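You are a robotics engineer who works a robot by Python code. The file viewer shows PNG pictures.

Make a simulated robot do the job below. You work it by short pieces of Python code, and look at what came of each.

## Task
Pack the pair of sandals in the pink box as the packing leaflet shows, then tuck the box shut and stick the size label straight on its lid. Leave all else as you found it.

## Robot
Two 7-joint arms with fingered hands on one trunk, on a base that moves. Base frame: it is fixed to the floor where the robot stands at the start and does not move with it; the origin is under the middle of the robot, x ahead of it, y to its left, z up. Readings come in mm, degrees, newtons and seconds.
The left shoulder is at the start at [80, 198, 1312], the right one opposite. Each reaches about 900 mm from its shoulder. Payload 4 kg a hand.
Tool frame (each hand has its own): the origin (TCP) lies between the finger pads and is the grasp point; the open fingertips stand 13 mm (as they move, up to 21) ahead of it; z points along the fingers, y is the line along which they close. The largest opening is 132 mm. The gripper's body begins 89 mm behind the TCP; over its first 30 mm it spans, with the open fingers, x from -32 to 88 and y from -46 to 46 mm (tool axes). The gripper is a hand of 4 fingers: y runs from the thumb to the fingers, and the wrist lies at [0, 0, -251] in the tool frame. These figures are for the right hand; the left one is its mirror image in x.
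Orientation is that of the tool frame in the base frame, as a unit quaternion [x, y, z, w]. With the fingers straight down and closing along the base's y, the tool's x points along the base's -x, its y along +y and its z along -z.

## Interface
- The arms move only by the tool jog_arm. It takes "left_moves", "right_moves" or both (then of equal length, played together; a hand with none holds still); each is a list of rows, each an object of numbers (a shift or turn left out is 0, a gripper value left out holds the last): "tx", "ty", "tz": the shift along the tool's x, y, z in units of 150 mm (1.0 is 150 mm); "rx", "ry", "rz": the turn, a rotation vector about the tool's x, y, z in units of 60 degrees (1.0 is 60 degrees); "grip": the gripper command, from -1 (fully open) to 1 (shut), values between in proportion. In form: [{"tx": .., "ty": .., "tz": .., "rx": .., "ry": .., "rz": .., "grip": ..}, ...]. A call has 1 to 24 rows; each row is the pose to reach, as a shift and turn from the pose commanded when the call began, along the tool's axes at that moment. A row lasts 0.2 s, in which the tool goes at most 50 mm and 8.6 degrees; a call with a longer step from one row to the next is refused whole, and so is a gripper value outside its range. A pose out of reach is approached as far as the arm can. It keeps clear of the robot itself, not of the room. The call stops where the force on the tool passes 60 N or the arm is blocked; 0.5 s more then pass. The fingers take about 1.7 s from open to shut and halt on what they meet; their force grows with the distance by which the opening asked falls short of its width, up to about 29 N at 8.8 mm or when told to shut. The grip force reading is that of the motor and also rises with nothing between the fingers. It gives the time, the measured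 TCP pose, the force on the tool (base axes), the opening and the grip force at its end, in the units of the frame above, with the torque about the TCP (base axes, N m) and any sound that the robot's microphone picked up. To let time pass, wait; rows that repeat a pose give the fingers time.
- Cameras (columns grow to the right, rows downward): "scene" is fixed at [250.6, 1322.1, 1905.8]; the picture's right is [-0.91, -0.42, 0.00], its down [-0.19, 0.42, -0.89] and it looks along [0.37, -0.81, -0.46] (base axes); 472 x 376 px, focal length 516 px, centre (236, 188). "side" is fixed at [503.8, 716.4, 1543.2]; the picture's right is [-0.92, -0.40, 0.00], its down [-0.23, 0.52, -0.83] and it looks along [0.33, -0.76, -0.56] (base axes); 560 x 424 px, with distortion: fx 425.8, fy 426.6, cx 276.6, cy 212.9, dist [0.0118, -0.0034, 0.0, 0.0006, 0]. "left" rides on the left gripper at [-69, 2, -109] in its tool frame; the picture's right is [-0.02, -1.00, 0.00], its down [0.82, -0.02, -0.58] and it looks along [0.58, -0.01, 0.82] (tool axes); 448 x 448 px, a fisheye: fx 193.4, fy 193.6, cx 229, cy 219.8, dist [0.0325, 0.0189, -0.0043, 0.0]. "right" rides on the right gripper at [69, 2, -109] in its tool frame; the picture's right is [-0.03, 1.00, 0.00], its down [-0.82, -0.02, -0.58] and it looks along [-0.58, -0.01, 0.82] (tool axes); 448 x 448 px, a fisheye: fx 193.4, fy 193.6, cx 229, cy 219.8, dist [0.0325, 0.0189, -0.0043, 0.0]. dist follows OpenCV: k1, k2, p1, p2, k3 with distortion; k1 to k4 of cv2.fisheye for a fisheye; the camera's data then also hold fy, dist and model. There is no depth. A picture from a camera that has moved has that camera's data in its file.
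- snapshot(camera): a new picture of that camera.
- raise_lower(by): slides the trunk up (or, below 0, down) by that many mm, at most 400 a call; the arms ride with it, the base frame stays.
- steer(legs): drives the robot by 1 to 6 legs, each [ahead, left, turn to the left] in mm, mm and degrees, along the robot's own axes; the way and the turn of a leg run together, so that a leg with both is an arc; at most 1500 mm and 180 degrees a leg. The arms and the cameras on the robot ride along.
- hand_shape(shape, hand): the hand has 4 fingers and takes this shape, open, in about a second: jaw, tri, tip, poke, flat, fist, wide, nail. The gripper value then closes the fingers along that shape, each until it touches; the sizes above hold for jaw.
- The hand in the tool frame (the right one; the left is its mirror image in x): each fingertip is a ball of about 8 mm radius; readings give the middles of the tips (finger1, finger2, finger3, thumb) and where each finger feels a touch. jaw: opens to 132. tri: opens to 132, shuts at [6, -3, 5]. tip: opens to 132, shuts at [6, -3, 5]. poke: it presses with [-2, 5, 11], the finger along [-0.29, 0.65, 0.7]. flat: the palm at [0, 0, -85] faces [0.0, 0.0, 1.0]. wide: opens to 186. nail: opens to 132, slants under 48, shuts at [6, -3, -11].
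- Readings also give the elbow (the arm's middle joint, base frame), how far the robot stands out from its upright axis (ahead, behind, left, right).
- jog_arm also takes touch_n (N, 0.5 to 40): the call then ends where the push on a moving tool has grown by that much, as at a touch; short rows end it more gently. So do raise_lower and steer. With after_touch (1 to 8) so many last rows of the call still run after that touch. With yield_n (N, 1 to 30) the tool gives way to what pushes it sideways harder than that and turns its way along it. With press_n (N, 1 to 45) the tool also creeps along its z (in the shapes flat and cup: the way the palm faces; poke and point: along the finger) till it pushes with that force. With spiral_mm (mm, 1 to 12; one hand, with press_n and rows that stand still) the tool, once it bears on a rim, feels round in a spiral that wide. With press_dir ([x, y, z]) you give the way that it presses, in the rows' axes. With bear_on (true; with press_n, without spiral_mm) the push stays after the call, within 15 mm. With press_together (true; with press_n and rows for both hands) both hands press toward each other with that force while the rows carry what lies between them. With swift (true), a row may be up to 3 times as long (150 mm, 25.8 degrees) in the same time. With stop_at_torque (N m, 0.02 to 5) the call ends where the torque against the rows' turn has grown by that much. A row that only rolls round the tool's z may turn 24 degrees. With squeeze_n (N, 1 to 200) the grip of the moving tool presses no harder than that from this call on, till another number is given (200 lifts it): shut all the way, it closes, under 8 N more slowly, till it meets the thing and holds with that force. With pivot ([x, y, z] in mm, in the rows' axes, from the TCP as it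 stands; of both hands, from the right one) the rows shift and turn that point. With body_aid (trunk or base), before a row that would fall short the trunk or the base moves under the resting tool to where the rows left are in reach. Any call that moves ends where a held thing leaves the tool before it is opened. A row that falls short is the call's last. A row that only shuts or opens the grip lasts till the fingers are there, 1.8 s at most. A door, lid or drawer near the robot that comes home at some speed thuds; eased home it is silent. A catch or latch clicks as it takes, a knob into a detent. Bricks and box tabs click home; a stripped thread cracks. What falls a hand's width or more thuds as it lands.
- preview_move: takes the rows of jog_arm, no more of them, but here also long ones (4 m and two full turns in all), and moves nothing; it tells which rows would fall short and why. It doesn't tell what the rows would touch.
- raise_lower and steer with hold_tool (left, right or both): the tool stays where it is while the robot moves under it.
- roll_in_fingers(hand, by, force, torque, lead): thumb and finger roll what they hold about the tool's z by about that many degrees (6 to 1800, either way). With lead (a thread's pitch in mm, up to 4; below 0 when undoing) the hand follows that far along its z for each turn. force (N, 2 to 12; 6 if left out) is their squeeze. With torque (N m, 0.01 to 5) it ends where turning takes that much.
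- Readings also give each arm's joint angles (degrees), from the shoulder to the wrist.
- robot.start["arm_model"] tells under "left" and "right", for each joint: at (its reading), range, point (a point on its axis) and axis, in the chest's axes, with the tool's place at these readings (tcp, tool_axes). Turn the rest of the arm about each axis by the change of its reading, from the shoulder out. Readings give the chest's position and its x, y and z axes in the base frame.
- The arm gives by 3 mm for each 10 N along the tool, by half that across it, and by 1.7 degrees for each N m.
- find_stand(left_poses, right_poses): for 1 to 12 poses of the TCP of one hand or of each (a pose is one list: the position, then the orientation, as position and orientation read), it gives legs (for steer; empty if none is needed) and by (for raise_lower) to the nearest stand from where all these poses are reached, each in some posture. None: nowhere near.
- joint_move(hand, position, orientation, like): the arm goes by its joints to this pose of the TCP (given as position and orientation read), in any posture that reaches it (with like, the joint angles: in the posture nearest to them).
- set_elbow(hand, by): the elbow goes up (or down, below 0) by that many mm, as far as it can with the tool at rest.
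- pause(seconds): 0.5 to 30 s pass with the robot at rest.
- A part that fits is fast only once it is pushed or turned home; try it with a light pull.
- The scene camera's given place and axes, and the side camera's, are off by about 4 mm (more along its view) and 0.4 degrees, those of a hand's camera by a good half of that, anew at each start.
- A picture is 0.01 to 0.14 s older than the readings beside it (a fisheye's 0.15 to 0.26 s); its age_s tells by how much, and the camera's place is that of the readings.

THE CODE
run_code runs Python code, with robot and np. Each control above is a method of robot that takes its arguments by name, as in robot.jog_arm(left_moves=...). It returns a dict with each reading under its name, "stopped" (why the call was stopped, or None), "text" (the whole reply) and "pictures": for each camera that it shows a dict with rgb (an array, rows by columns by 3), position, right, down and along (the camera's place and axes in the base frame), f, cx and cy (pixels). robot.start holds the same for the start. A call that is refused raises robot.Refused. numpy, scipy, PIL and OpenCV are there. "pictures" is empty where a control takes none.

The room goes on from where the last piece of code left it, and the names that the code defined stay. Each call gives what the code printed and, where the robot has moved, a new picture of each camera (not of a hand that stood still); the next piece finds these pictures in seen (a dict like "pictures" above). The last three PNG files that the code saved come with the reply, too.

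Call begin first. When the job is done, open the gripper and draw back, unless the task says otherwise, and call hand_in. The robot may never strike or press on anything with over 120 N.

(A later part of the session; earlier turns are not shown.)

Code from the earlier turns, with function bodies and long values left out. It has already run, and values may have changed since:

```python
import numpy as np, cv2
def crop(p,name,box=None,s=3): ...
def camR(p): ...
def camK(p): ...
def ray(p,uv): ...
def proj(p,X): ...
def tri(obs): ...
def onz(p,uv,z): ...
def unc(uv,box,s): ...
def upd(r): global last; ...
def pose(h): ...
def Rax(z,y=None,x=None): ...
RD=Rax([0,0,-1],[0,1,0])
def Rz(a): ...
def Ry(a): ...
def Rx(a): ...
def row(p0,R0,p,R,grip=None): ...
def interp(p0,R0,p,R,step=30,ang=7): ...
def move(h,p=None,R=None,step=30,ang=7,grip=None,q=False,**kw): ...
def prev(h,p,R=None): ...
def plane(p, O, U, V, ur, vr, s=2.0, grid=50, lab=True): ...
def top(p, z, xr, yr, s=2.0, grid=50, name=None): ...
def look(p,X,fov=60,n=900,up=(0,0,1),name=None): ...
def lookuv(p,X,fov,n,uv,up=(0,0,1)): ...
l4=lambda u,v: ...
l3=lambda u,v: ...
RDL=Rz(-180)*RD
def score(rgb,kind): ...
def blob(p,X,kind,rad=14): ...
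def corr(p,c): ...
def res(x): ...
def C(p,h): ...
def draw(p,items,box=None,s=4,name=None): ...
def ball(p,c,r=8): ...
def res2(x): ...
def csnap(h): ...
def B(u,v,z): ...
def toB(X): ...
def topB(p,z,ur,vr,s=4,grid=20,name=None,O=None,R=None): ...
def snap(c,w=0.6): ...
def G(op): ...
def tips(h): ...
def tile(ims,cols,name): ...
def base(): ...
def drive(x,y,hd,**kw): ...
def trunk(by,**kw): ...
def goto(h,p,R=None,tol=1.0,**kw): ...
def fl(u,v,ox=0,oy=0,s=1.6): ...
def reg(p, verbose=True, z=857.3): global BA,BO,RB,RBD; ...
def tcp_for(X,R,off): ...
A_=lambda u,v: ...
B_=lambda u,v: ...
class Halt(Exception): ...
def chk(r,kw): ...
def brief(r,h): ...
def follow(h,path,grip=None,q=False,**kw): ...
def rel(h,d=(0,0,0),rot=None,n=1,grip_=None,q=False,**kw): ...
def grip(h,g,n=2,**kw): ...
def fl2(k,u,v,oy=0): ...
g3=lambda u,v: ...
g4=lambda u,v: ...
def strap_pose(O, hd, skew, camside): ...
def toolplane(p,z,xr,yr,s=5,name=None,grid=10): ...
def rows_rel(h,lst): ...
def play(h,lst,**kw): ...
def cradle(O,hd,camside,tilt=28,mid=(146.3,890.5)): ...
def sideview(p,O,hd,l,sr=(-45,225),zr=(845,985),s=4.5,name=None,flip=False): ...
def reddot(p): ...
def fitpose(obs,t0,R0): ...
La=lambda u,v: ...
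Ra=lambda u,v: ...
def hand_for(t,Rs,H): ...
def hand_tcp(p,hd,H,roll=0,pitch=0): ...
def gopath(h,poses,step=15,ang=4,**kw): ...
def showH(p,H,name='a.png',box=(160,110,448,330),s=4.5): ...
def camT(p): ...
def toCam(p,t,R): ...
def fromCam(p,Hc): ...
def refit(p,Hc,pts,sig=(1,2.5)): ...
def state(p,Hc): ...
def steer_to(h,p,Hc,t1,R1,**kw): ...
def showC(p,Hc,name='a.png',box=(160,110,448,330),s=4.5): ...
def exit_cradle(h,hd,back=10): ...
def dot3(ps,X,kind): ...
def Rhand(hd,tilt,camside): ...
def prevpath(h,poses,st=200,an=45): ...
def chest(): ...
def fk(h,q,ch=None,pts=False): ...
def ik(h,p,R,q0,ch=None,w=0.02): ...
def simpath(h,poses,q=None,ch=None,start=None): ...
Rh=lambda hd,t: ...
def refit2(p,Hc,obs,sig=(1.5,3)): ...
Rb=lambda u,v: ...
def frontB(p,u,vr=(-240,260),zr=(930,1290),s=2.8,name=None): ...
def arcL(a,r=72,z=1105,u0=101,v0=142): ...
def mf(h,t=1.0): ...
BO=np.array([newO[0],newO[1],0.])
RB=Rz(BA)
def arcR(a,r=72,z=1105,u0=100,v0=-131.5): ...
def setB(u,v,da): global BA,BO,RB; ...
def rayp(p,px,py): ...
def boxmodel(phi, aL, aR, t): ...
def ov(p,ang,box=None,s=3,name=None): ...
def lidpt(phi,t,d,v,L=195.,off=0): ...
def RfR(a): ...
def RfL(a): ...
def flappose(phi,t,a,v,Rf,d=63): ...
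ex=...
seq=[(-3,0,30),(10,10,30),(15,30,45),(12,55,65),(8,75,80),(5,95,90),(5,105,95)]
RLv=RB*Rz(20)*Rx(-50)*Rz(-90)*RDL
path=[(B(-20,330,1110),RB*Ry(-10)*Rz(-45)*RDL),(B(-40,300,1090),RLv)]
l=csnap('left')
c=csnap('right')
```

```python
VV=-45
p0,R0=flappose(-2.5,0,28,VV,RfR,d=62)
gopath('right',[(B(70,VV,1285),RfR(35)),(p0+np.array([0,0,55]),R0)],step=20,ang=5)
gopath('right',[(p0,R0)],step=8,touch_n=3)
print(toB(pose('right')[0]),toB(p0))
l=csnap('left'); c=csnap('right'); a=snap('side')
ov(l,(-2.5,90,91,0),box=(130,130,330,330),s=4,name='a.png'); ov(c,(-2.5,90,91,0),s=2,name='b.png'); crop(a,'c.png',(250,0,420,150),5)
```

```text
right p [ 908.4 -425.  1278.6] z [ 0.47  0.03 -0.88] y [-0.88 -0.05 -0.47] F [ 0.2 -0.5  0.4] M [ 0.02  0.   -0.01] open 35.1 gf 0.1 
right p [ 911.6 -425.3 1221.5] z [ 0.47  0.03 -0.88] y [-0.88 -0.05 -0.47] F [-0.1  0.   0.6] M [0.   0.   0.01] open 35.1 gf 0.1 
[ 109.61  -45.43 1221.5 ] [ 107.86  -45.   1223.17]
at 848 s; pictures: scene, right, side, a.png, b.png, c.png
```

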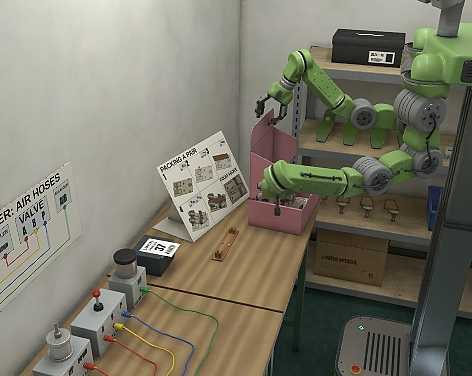

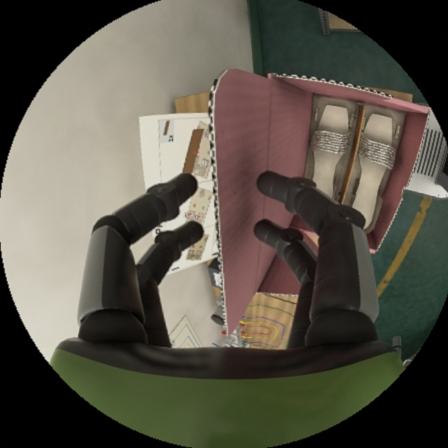

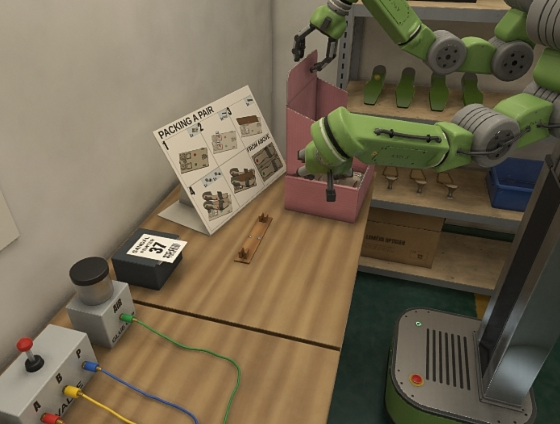

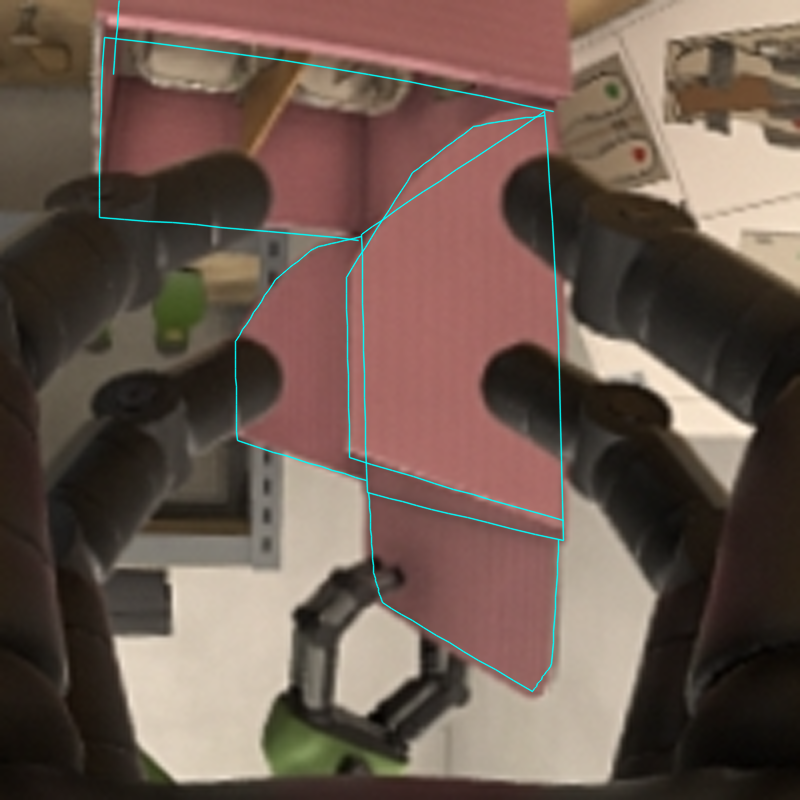

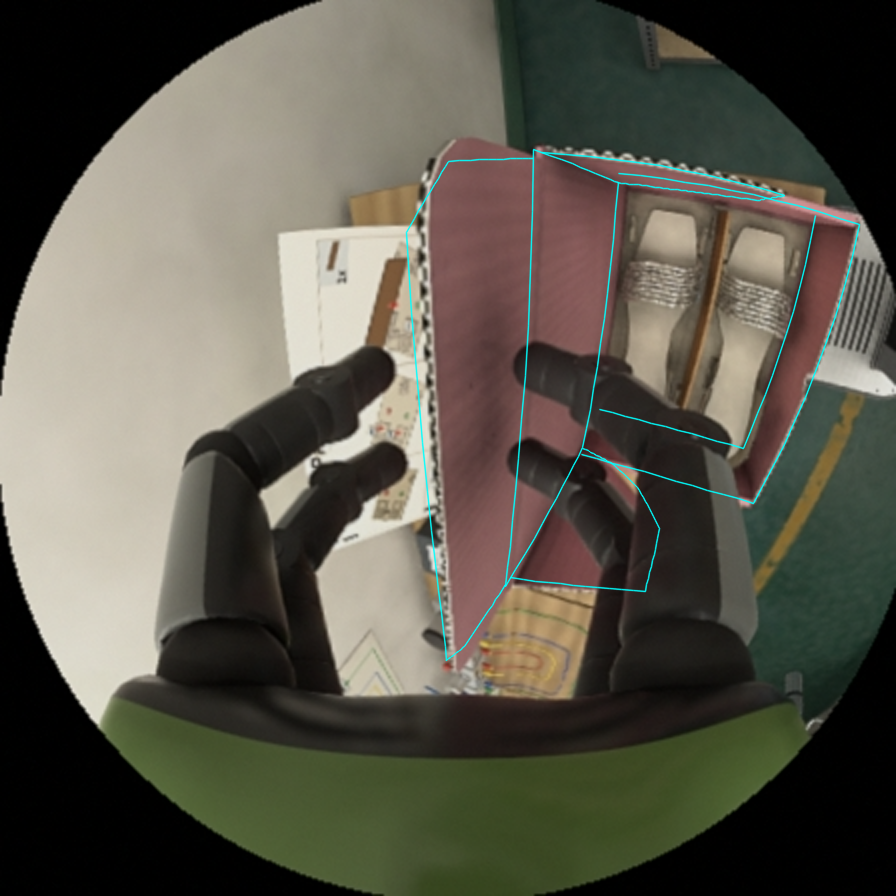

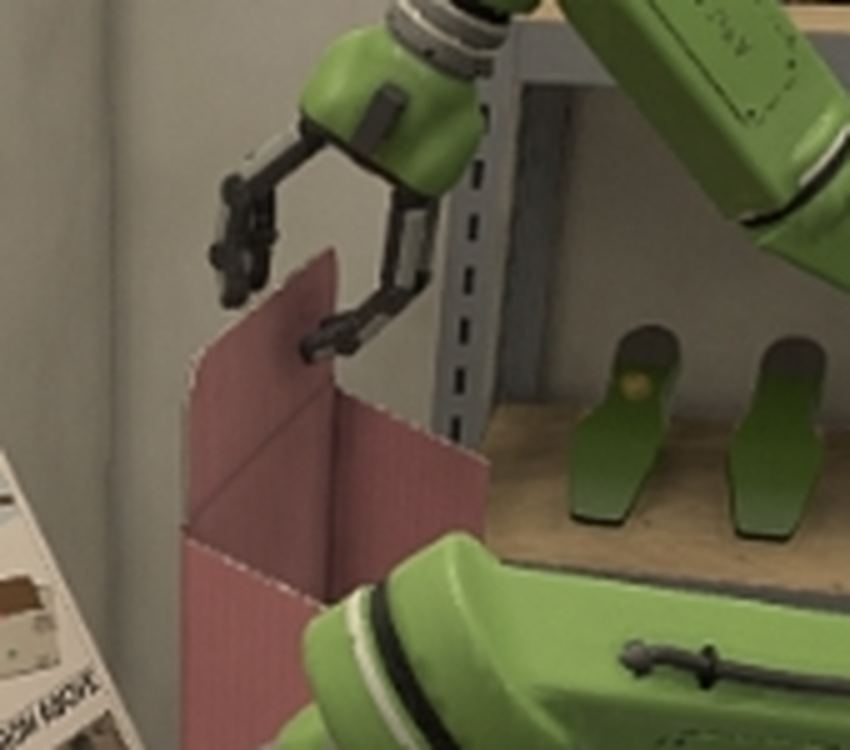

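```python
grip('right',G(16),n=3)
gopath('right',[flappose(ph,t,28,VV,RfR,d=61) for ph,t in [(2,2),(8,4),(14,6),(19,8)]],step=8,touch_n=4)
mf('right')
grip('right',1,n=3,squeeze_n=8)
mf('right')
l=csnap('left'); c=csnap('right'); a=snap('side')
ov(l,(19,90,91,6),box=(100,130,300,330),s=4,name='a.png'); ov(c,(19,90,91,6),s=2,name='b.png'); crop(a,'c.png',(250,0,420,150),5)
```

```text
right p [ 911.6 -425.2 1221.9] z [ 0.47  0.03 -0.88] y [-0.88 -0.05 -0.47] F [ 0.1 -0.5  0.2] M [ 0.01 -0.02  0.01] open 16.5 gf 0.0 
right p [ 807.1 -428.1 1205.4] z [ 0.47  0.02 -0.88] y [-0.88 -0.04 -0.47] F [ 0.1 -0.6  0.5] M [ 0.02  0.03 -0.02] open 16.1 gf 0.0 
    touch [None, None, [-17.5, -8.9, 4.3], [17.0, -9.0, 5.4]]
  mean [0.93, -0.14, -0.01] M [0.01, -0.02, 0.0] op 16.0 touch [None, None, [-18.1, -9.3, 4.7], [18.1, -8.2, 5.2]]
right p [ 807.3 -428.  1205.2] z [ 0.47  0.02 -0.88] y [-0.88 -0.04 -0.47] F [0.6 0.2 0.1] M [0.03 0.01 0.03] open 10.6 gf 7.8 
    touch [None, None, [-17.5, -8.5, 2.9], [18.5, -8.3, 3.2]]
  mean [0.79, -0.07, -0.04] M [-0.02, 0.01, -0.01] op 7.1 touch [[18.7, -3.9, 3.9], [-18.4, -3.3, 4.2], [-17.8, -7.5, 3.2], [17.8, -5.3, 5.0]]
at 859 s; pictures: scene, right, side, a.png, b.png, c.png
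```

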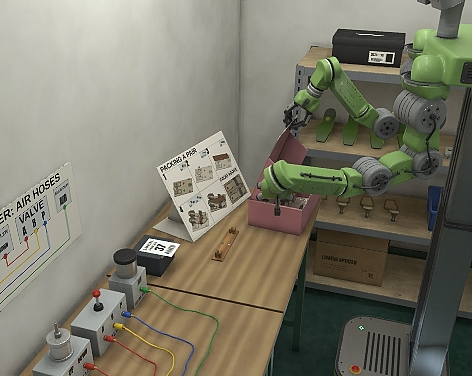

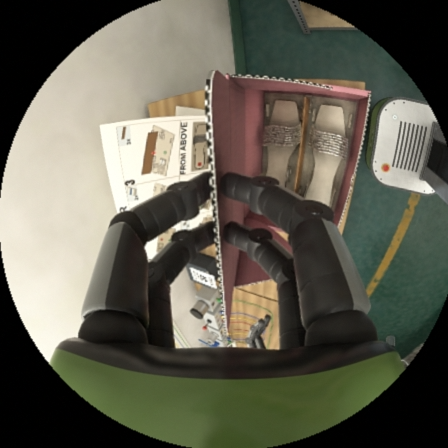

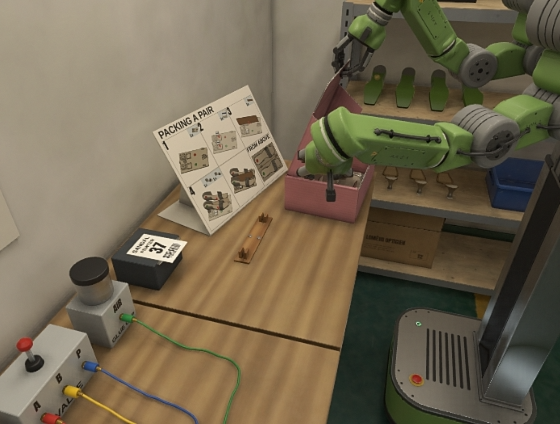

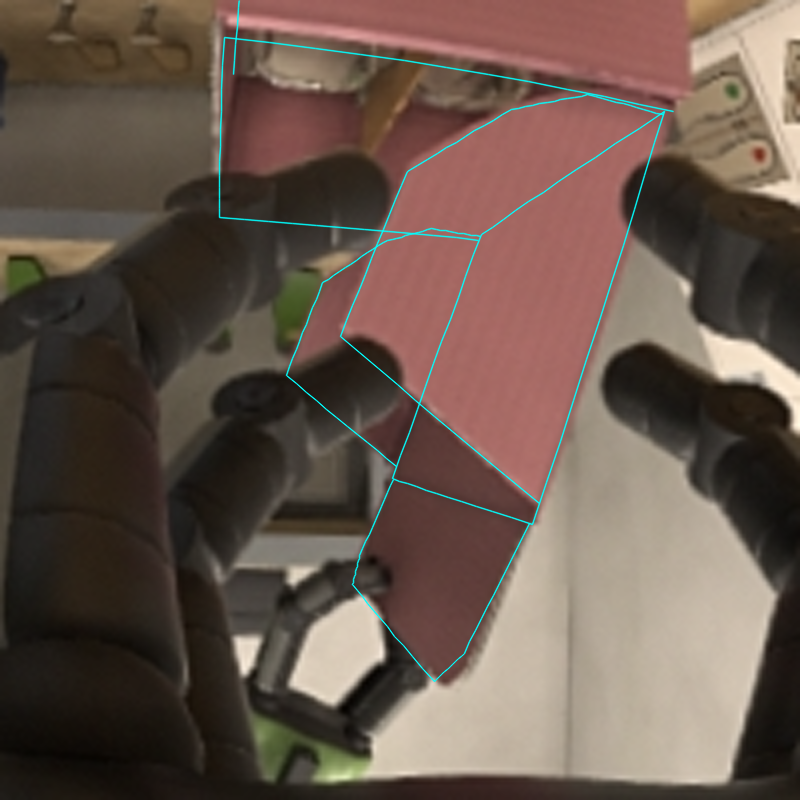

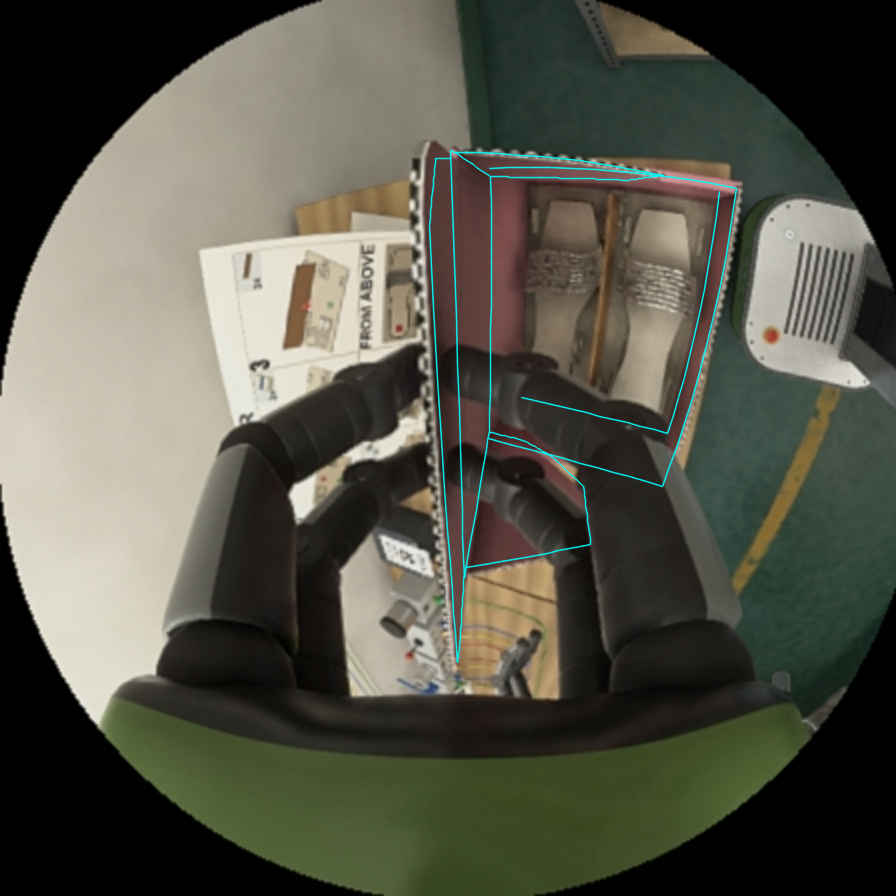

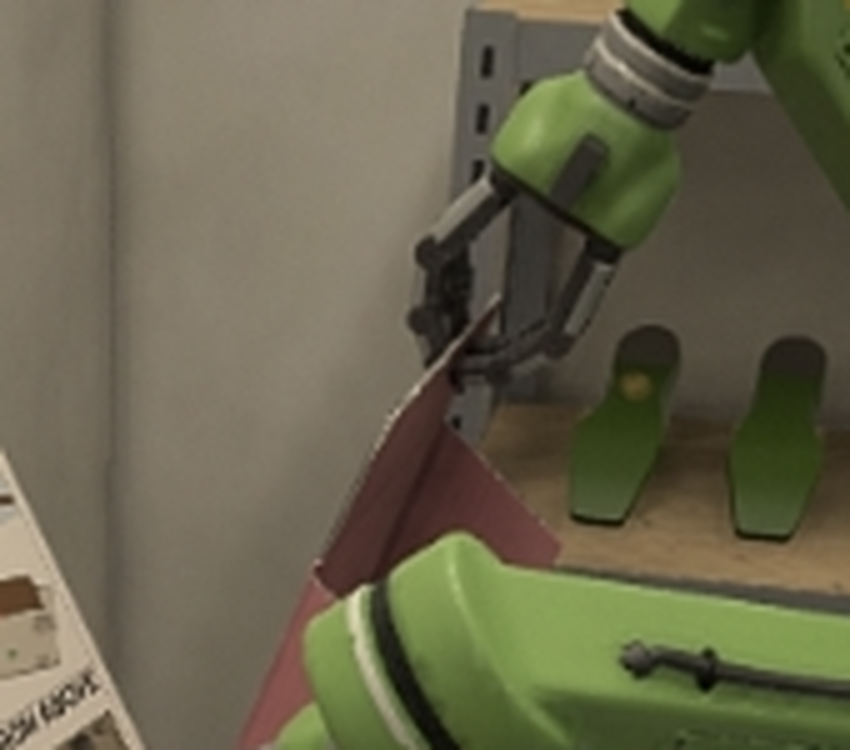

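```python
pR,RR=pose('right'); TP=np.array([0,-5.3,4.])
P=toB(pR+RR.apply(TP)); rr=np.hypot(P[0]-99,P[2]-962); print(P,rr,np.degrees(np.arctan2(99-P[0],P[2]-962)))
DD=rr-195+0.2; VV=P[1]
def fp(phi,t,a=None,d=None):
    a=phi+t+3 if a is None else a
    R=RfR(a); return (lidpt(phi,t,DD if d is None else d,VV)-R.apply(TP),R)
for seg in [[(18,10),(17,16),(16,22)],[(15,28),(14,34),(13,40)],[(12,47),(11,55)]]:
    gopath('right',[fp(*s) for s in seg],step=6,ang=3,touch_n=9)
    mf('right')
l=csnap('left'); c=csnap('right'); a=snap('side')
ov(l,(11,90,91,55),box=(100,130,300,330),s=4,name='a.png'); ov(c,(11,90,91,55),s=2,name='b.png'); ov(a,(11,90,91,55),box=(250,0,420,230),s=4,name='c.png');
```

```text
[  11.86  -42.78 1204.04] 257.2452998108221 19.799984336458028
right p [ 799.5 -429.8 1200.1] z [ 0.66  0.04 -0.75] y [-0.75 -0.04 -0.66] F [-1.5 -1.   4.5] M [-0.01  0.01  0.03] open 7.1 gf 7.8 
    touch [[18.3, -3.4, 4.3], [-18.3, -3.4, 4.6], [-18.7, -6.3, 3.1], [17.4, -7.3, 3.3]]
  mean [-1.12, -0.73, 4.44] M [-0.02, -0.01, 0.04] op 7.1 touch [[17.9, -4.3, 4.4], [-17.9, -3.0, 5.4], [-18.0, -6.9, 3.2], [17.8, -6.5, 3.0]]
right p [ 800.2 -428.9 1192.3] z [ 0.83  0.04 -0.55] y [-0.55 -0.03 -0.83] F [-4.2 -1.4 11.5] M [ 0.01 -0.04  0.01] open 9.1 gf 8.3 
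    touch [[17.4, -3.4, 7.3], [-17.2, -2.3, 7.2], [-17.1, -9.2, 1.8], [18.1, -9.1, 2.3]]
  mean [-3.98, -1.74, 10.76] M [0.01, -0.01, 0.04] op 9.0 touch [[17.9, -3.4, 5.4], [-18.0, -2.5, 7.6], [-17.8, -9.1, 2.2], [18.4, -8.3, 2.3]]
right p [ 799.4 -429.3 1178. ] z [ 0.93  0.05 -0.35] y [-0.35 -0.02 -0.94] F [-6.2 -1.6 13.1] M [-0.03  0.    0.05] open 9.1 gf 8.3 
    touch [[19.2, -4.2, 6.1], [-18.2, -2.7, 7.0], [-17.4, -9.1, 2.2], [17.4, -8.1, 1.9]]
  mean [-5.58, -2.69, 12.48] M [-0.01, 0.0, 0.02] op 9.1 touch [[19.3, -3.6, 5.2], [-17.6, -4.0, 6.6], [-18.8, -9.1, 2.1], [16.7, -8.3, 1.5]]
at 869 s; pictures: scene, right, side, a.png, b.png, c.png
```

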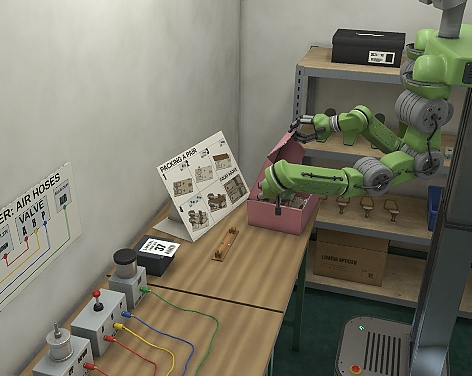

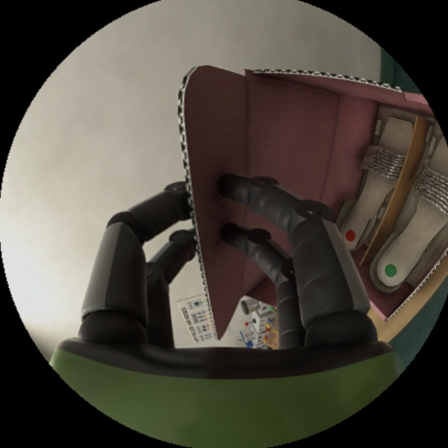

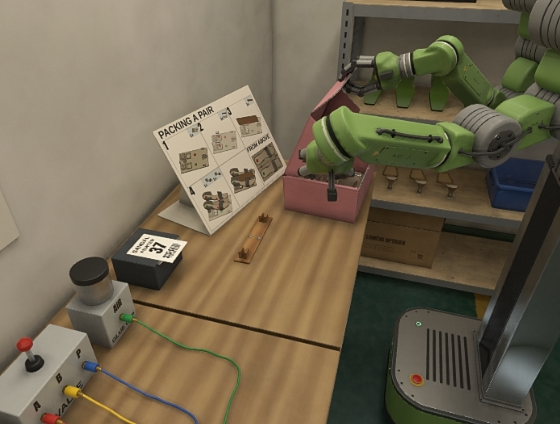

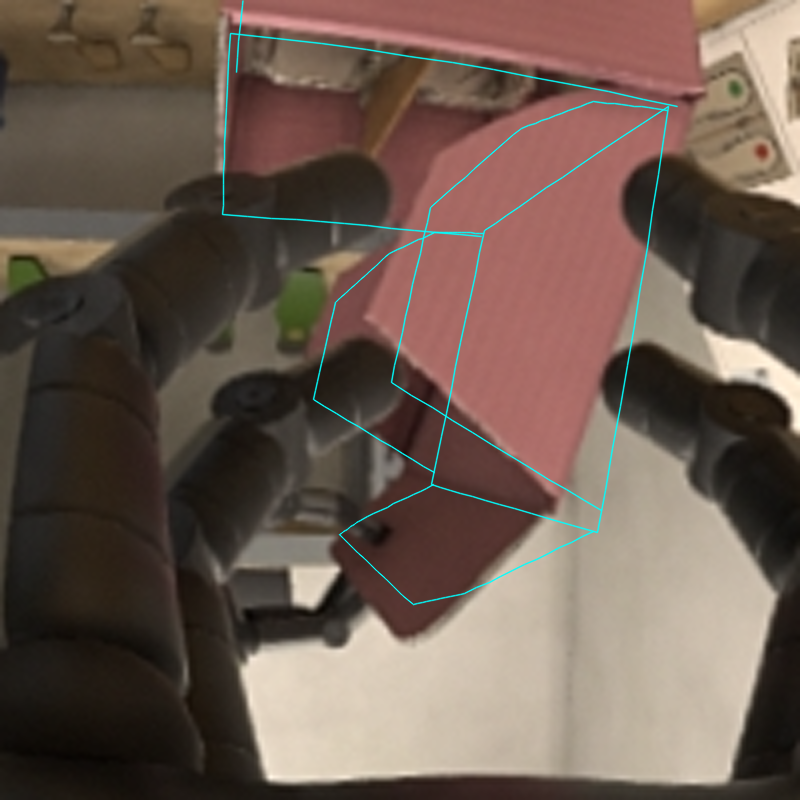

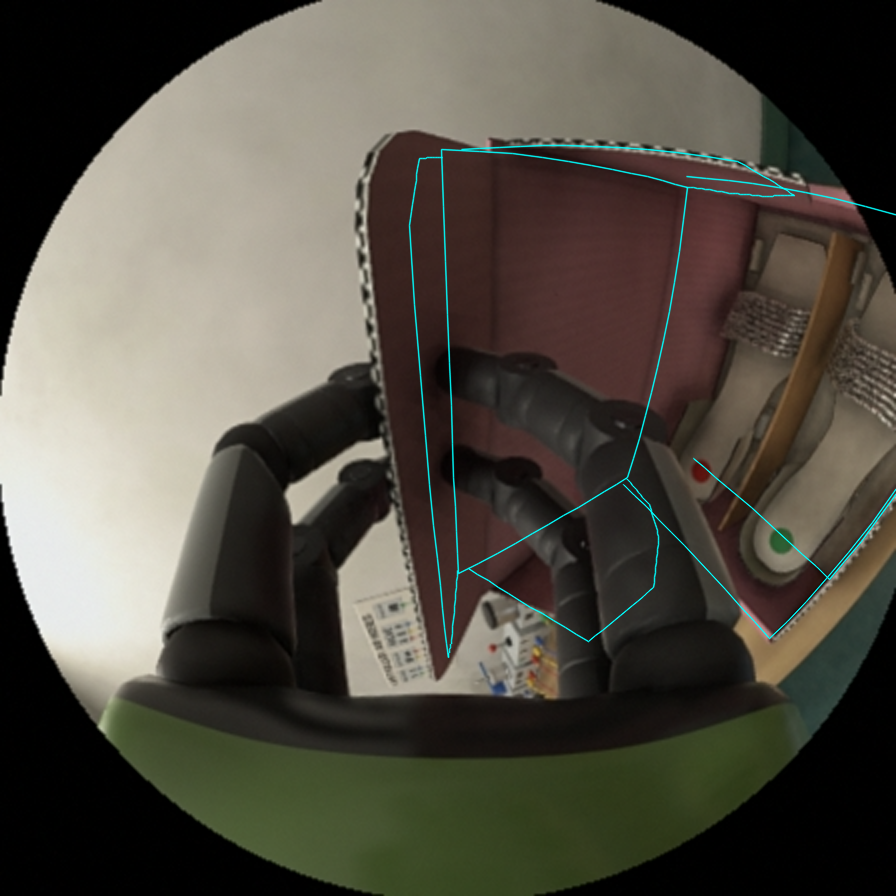

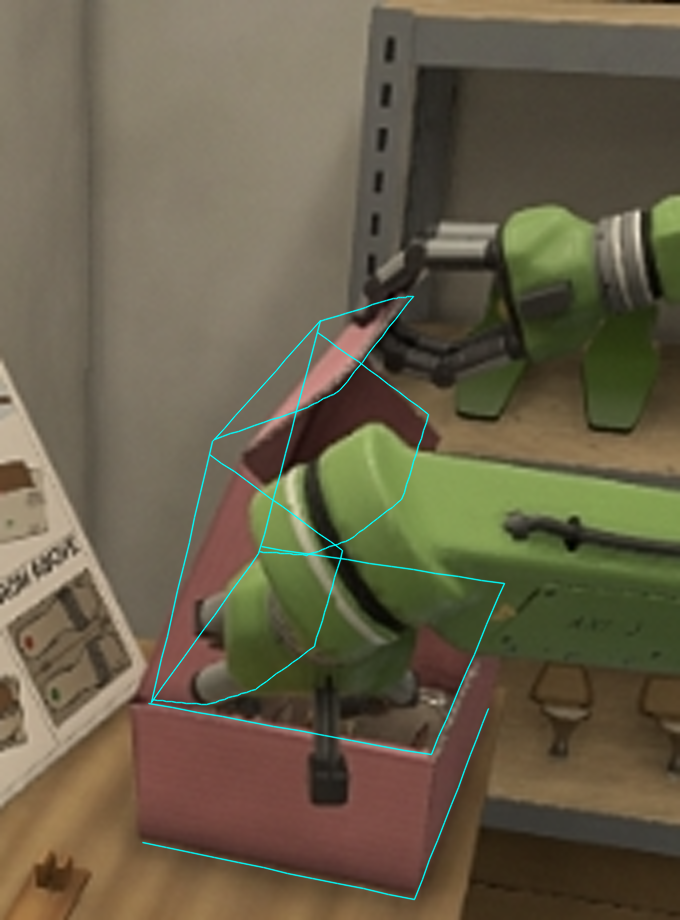

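```python
pR,RR=pose('right'); P=toB(pR+RR.apply([0,-6,4.])); print(P)
def ovs(p,ang,du=0,dv=0,**kw):
    global BO
    o=BO.copy(); BO=B(du,dv,0)
    try: return ov(p,ang,**kw)
    finally: BO=o
ovs(l,(21,90,91,24),du=7,dv=3,box=(100,100,300,330),s=4,name='a.png'); ovs(c,(21,90,91,24),du=7,dv=3,s=2,name='b.png'); ovs(a,(21,90,91,24),du=7,dv=3,box=(250,0,420,230),s=4,name='c.png');
```

```text
[   2.75  -42.8  1180.31]
at 869 s; pictures: a.png, b.png, c.png
```

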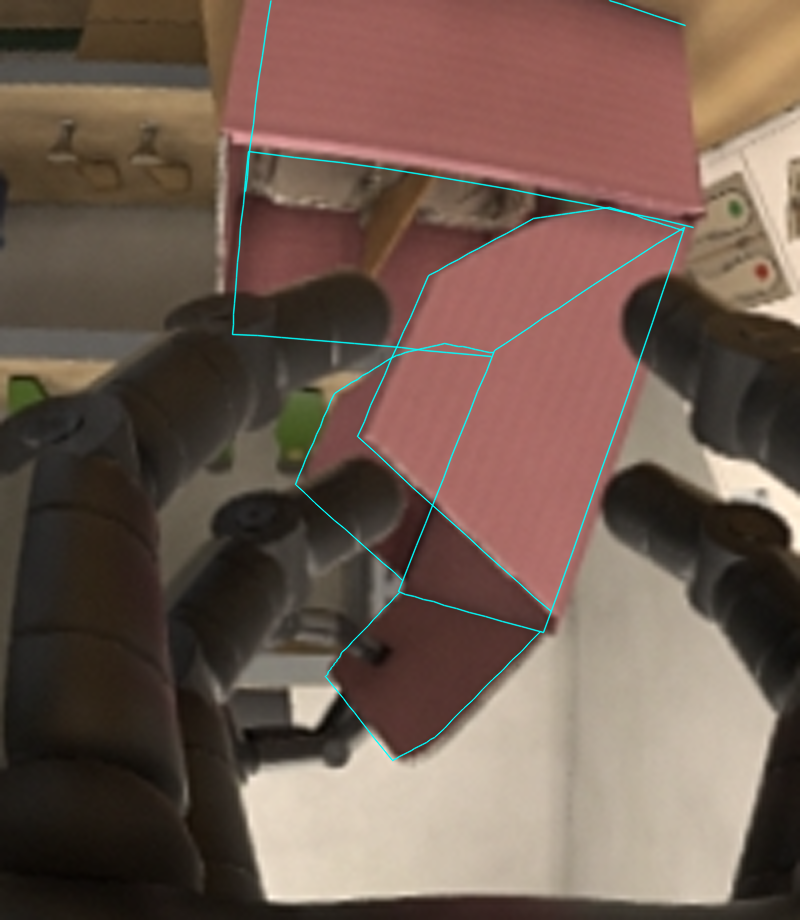

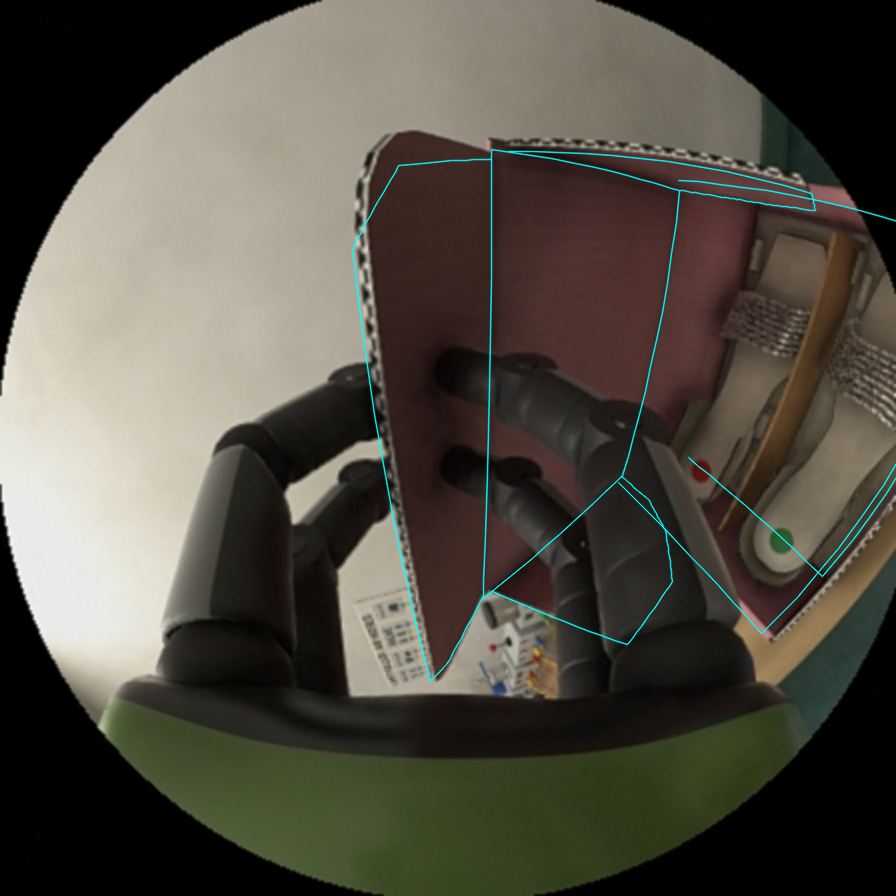

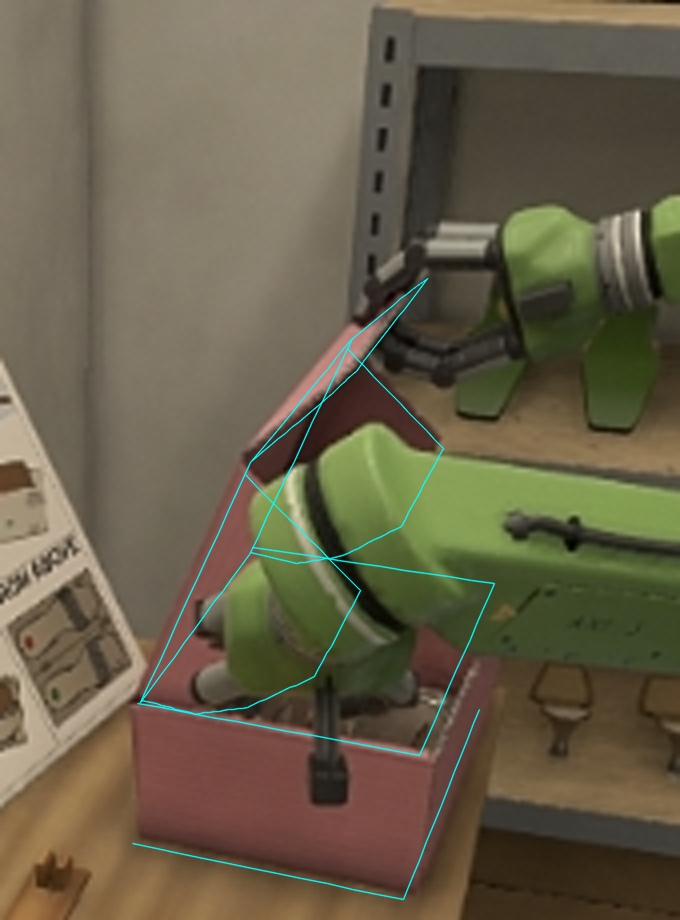

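```python
setB(2,1,0)
grip('right',1,n=3,squeeze_n=18)
mf('right')
TP=np.array([0,-6,4.]); pR,RR=pose('right'); P=toB(pR+RR.apply(TP)); print(P); VV=P[1]; DD=48
for seg in [[(18,30,69),(17,35,69)],[(15,42,70),(13,50,74)],[(11,57,78),(9,65,82)]]:
    gopath('right',[fp(*s) for s in seg],step=4,ang=3,touch_n=7)
    mf('right')
l=csnap('left'); c=csnap('right'); a=snap('side')
ov(l,(9,90,91,65),box=(100,100,300,330),s=4,name='a.png'); ov(c,(9,90,91,65),s=2,name='b.png');
```

```text
box [ 801.75 -384.47    0.  ] 2.950000000000001
right p [ 801.5 -427.8 1174.7] z [ 0.93  0.05 -0.35] y [-0.35 -0.02 -0.94] F [-4.3 -2.5  9.3] M [-0.03  0.03 -0.01] open 9.1 gf 17.8 
    touch [[18.4, -4.2, 4.2], [-18.3, -4.4, 5.3], [-18.4, -7.5, 1.8], [19.1, -7.1, 1.6]]
  mean [-3.99, -2.17, 8.97] M [-0.05, 0.03, 0.0] op 9.2 touch [[18.5, -4.0, 5.2], [-18.0, -4.2, 5.4], [-18.5, -8.0, 2.8], [18.5, -7.7, 2.4]]
[   3.39  -43.23 1178.89]
right p [ 802.6 -428.2 1173.3] z [ 0.93  0.04 -0.36] y [-0.36 -0.02 -0.93] F [-4.7 -1.2  9. ] M [-0.11 -0.02  0.06] open 9.2 gf 17.6 
    touch [[18.4, -4.3, 4.7], [-17.7, -4.1, 4.9], [-18.7, -7.9, 2.3], [19.5, -7.1, 2.4]]
  mean [-3.88, -1.72, 9.15] M [-0.03, -0.05, 0.04] op 9.2 touch [[18.3, -3.6, 2.5], [-18.0, -3.2, 4.2], [-17.9, -7.9, 2.1], [18.8, -8.0, 2.7]]
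right p [ 810.6 -427.9 1169.2] z [ 0.96  0.05 -0.28] y [-0.28 -0.01 -0.96] F [-4.1 -2.7  8.5] M [-0.02 -0.07 -0.01] open 9.8 gf 17.6 
    touch [[17.9, -4.0, 2.5], [-17.8, -4.0, 3.4], [-17.7, -7.9, 1.6], [19.1, -6.9, 2.7]]
  mean [-3.22, -2.46, 7.81] M [-0.07, -0.05, 0.02] op 9.8 touch [[17.8, -3.9, 2.6], [-18.1, -4.0, 3.9], [-17.7, -7.0, 1.6], [19.0, -6.5, 2.8]]
right p [ 821.2 -427.7 1161.1] z [ 0.99  0.05 -0.14] y [-0.14 -0.   -0.99] F [-2.7 -3.   6.4] M [-0.05 -0.07 -0.03] open 9.8 gf 17.5 
    touch [[17.2, -3.8, 3.1], [-18.1, -5.1, 3.3], [-18.2, -6.9, 2.0], [19.0, -7.0, 3.3]]
  mean [-2.57, -2.56, 6.53] M [-0.05, -0.06, 0.03] op 9.7 touch [[18.2, -3.7, 2.8], [-18.2, -3.7, 2.5], [-18.0, -7.3, 1.2], [19.3, -6.3, 3.0]]
at 879 s; pictures: scene, right, side, a.png, b.png
```

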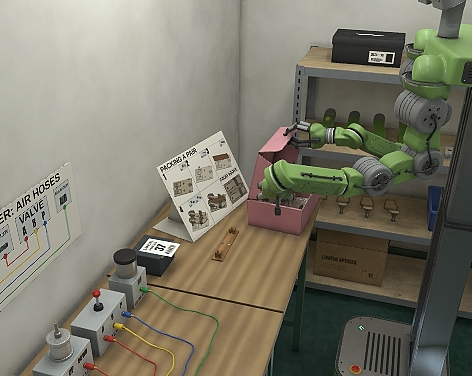

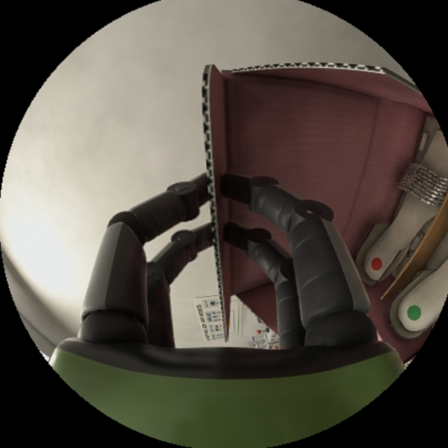

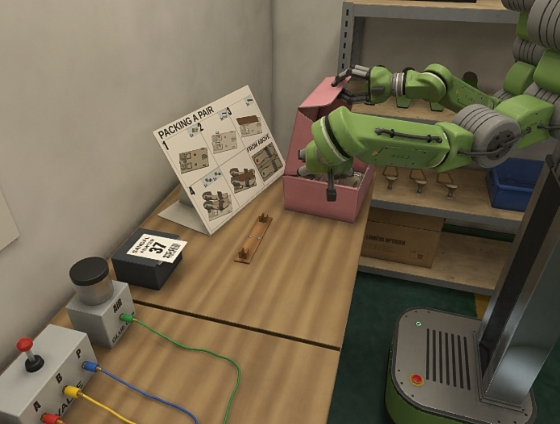

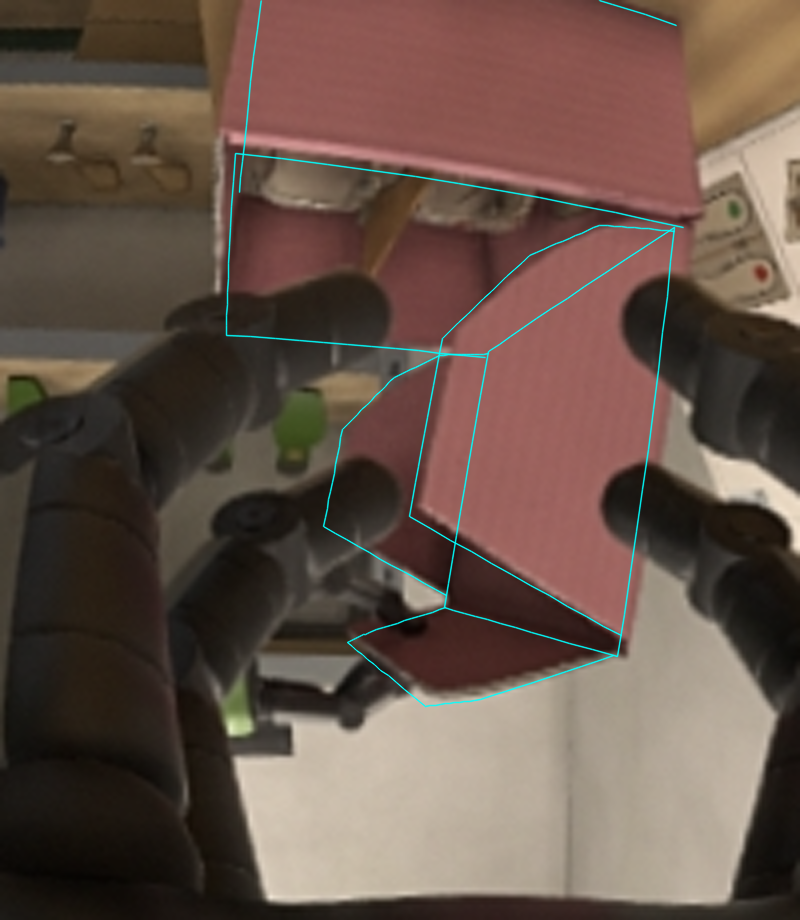

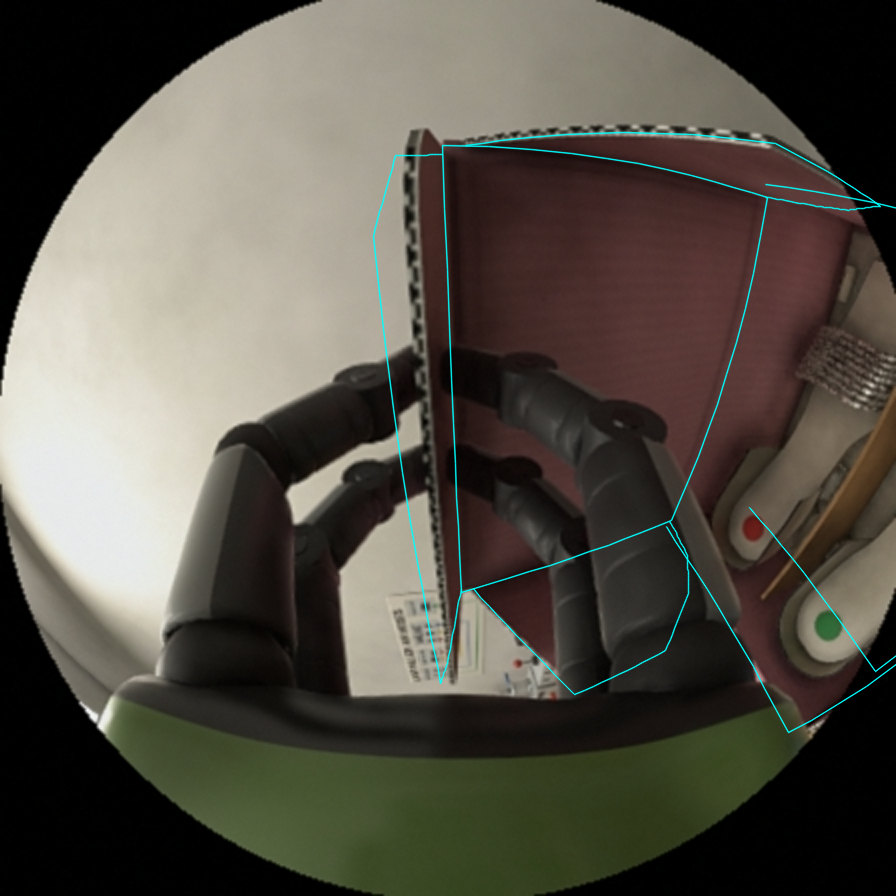

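```python
VV-=1.5
for seg in [[(8,72,85),(7,80,89)],[(6,88,94),(5,96,99)]]:
    gopath('right',[fp(*s) for s in seg],step=4,ang=3,touch_n=7)
    mf('right')
l=csnap('left'); c=csnap('right'); a=snap('side')
ov(l,(5,90,91,100),box=(100,100,300,330),s=4,name='a.png'); ov(c,(5,90,91,100),s=2,name='b.png');
```

```text
right p [ 827.6 -426.6 1151.7] z [ 1.    0.05 -0.02] y [-0.02 -0.   -1.  ] F [-2.1 -1.6  5.8] M [-0.04 -0.05  0.07] open 9.5 gf 18.1 
    touch [[17.4, -4.0, 2.0], [-18.2, -4.5, 2.6], [-17.8, -7.2, 2.8], [18.6, -6.3, 2.7]]
  mean [-2.0, -1.71, 5.26] M [0.03, -0.08, 0.06] op 9.2 touch [[18.2, -3.9, 1.8], [-18.3, -3.0, 2.6], [-17.4, -7.9, 3.2], [18.2, -7.1, 4.5]]
right p [ 836.  -427.9 1140.9] z [0.99 0.06 0.16] y [ 0.16  0.01 -0.99] F [-2.1  2.9  5. ] M [-0.09 -0.12  0.  ] open 9.2 gf 18.0 
    touch [[18.0, -3.7, 2.1], [-17.7, -4.3, 2.7], [-18.0, -6.4, 2.9], [17.8, -7.3, 3.6]]
  mean [-2.13, 2.49, 5.21] M [-0.03, -0.06, -0.06] op 9.2 touch [[17.7, -4.4, 1.8], [-18.2, -4.6, 3.0], [-17.7, -7.5, 2.1], [18.2, -6.6, 4.1]]
at 885 s; pictures: scene, right, side, a.png, b.png
```

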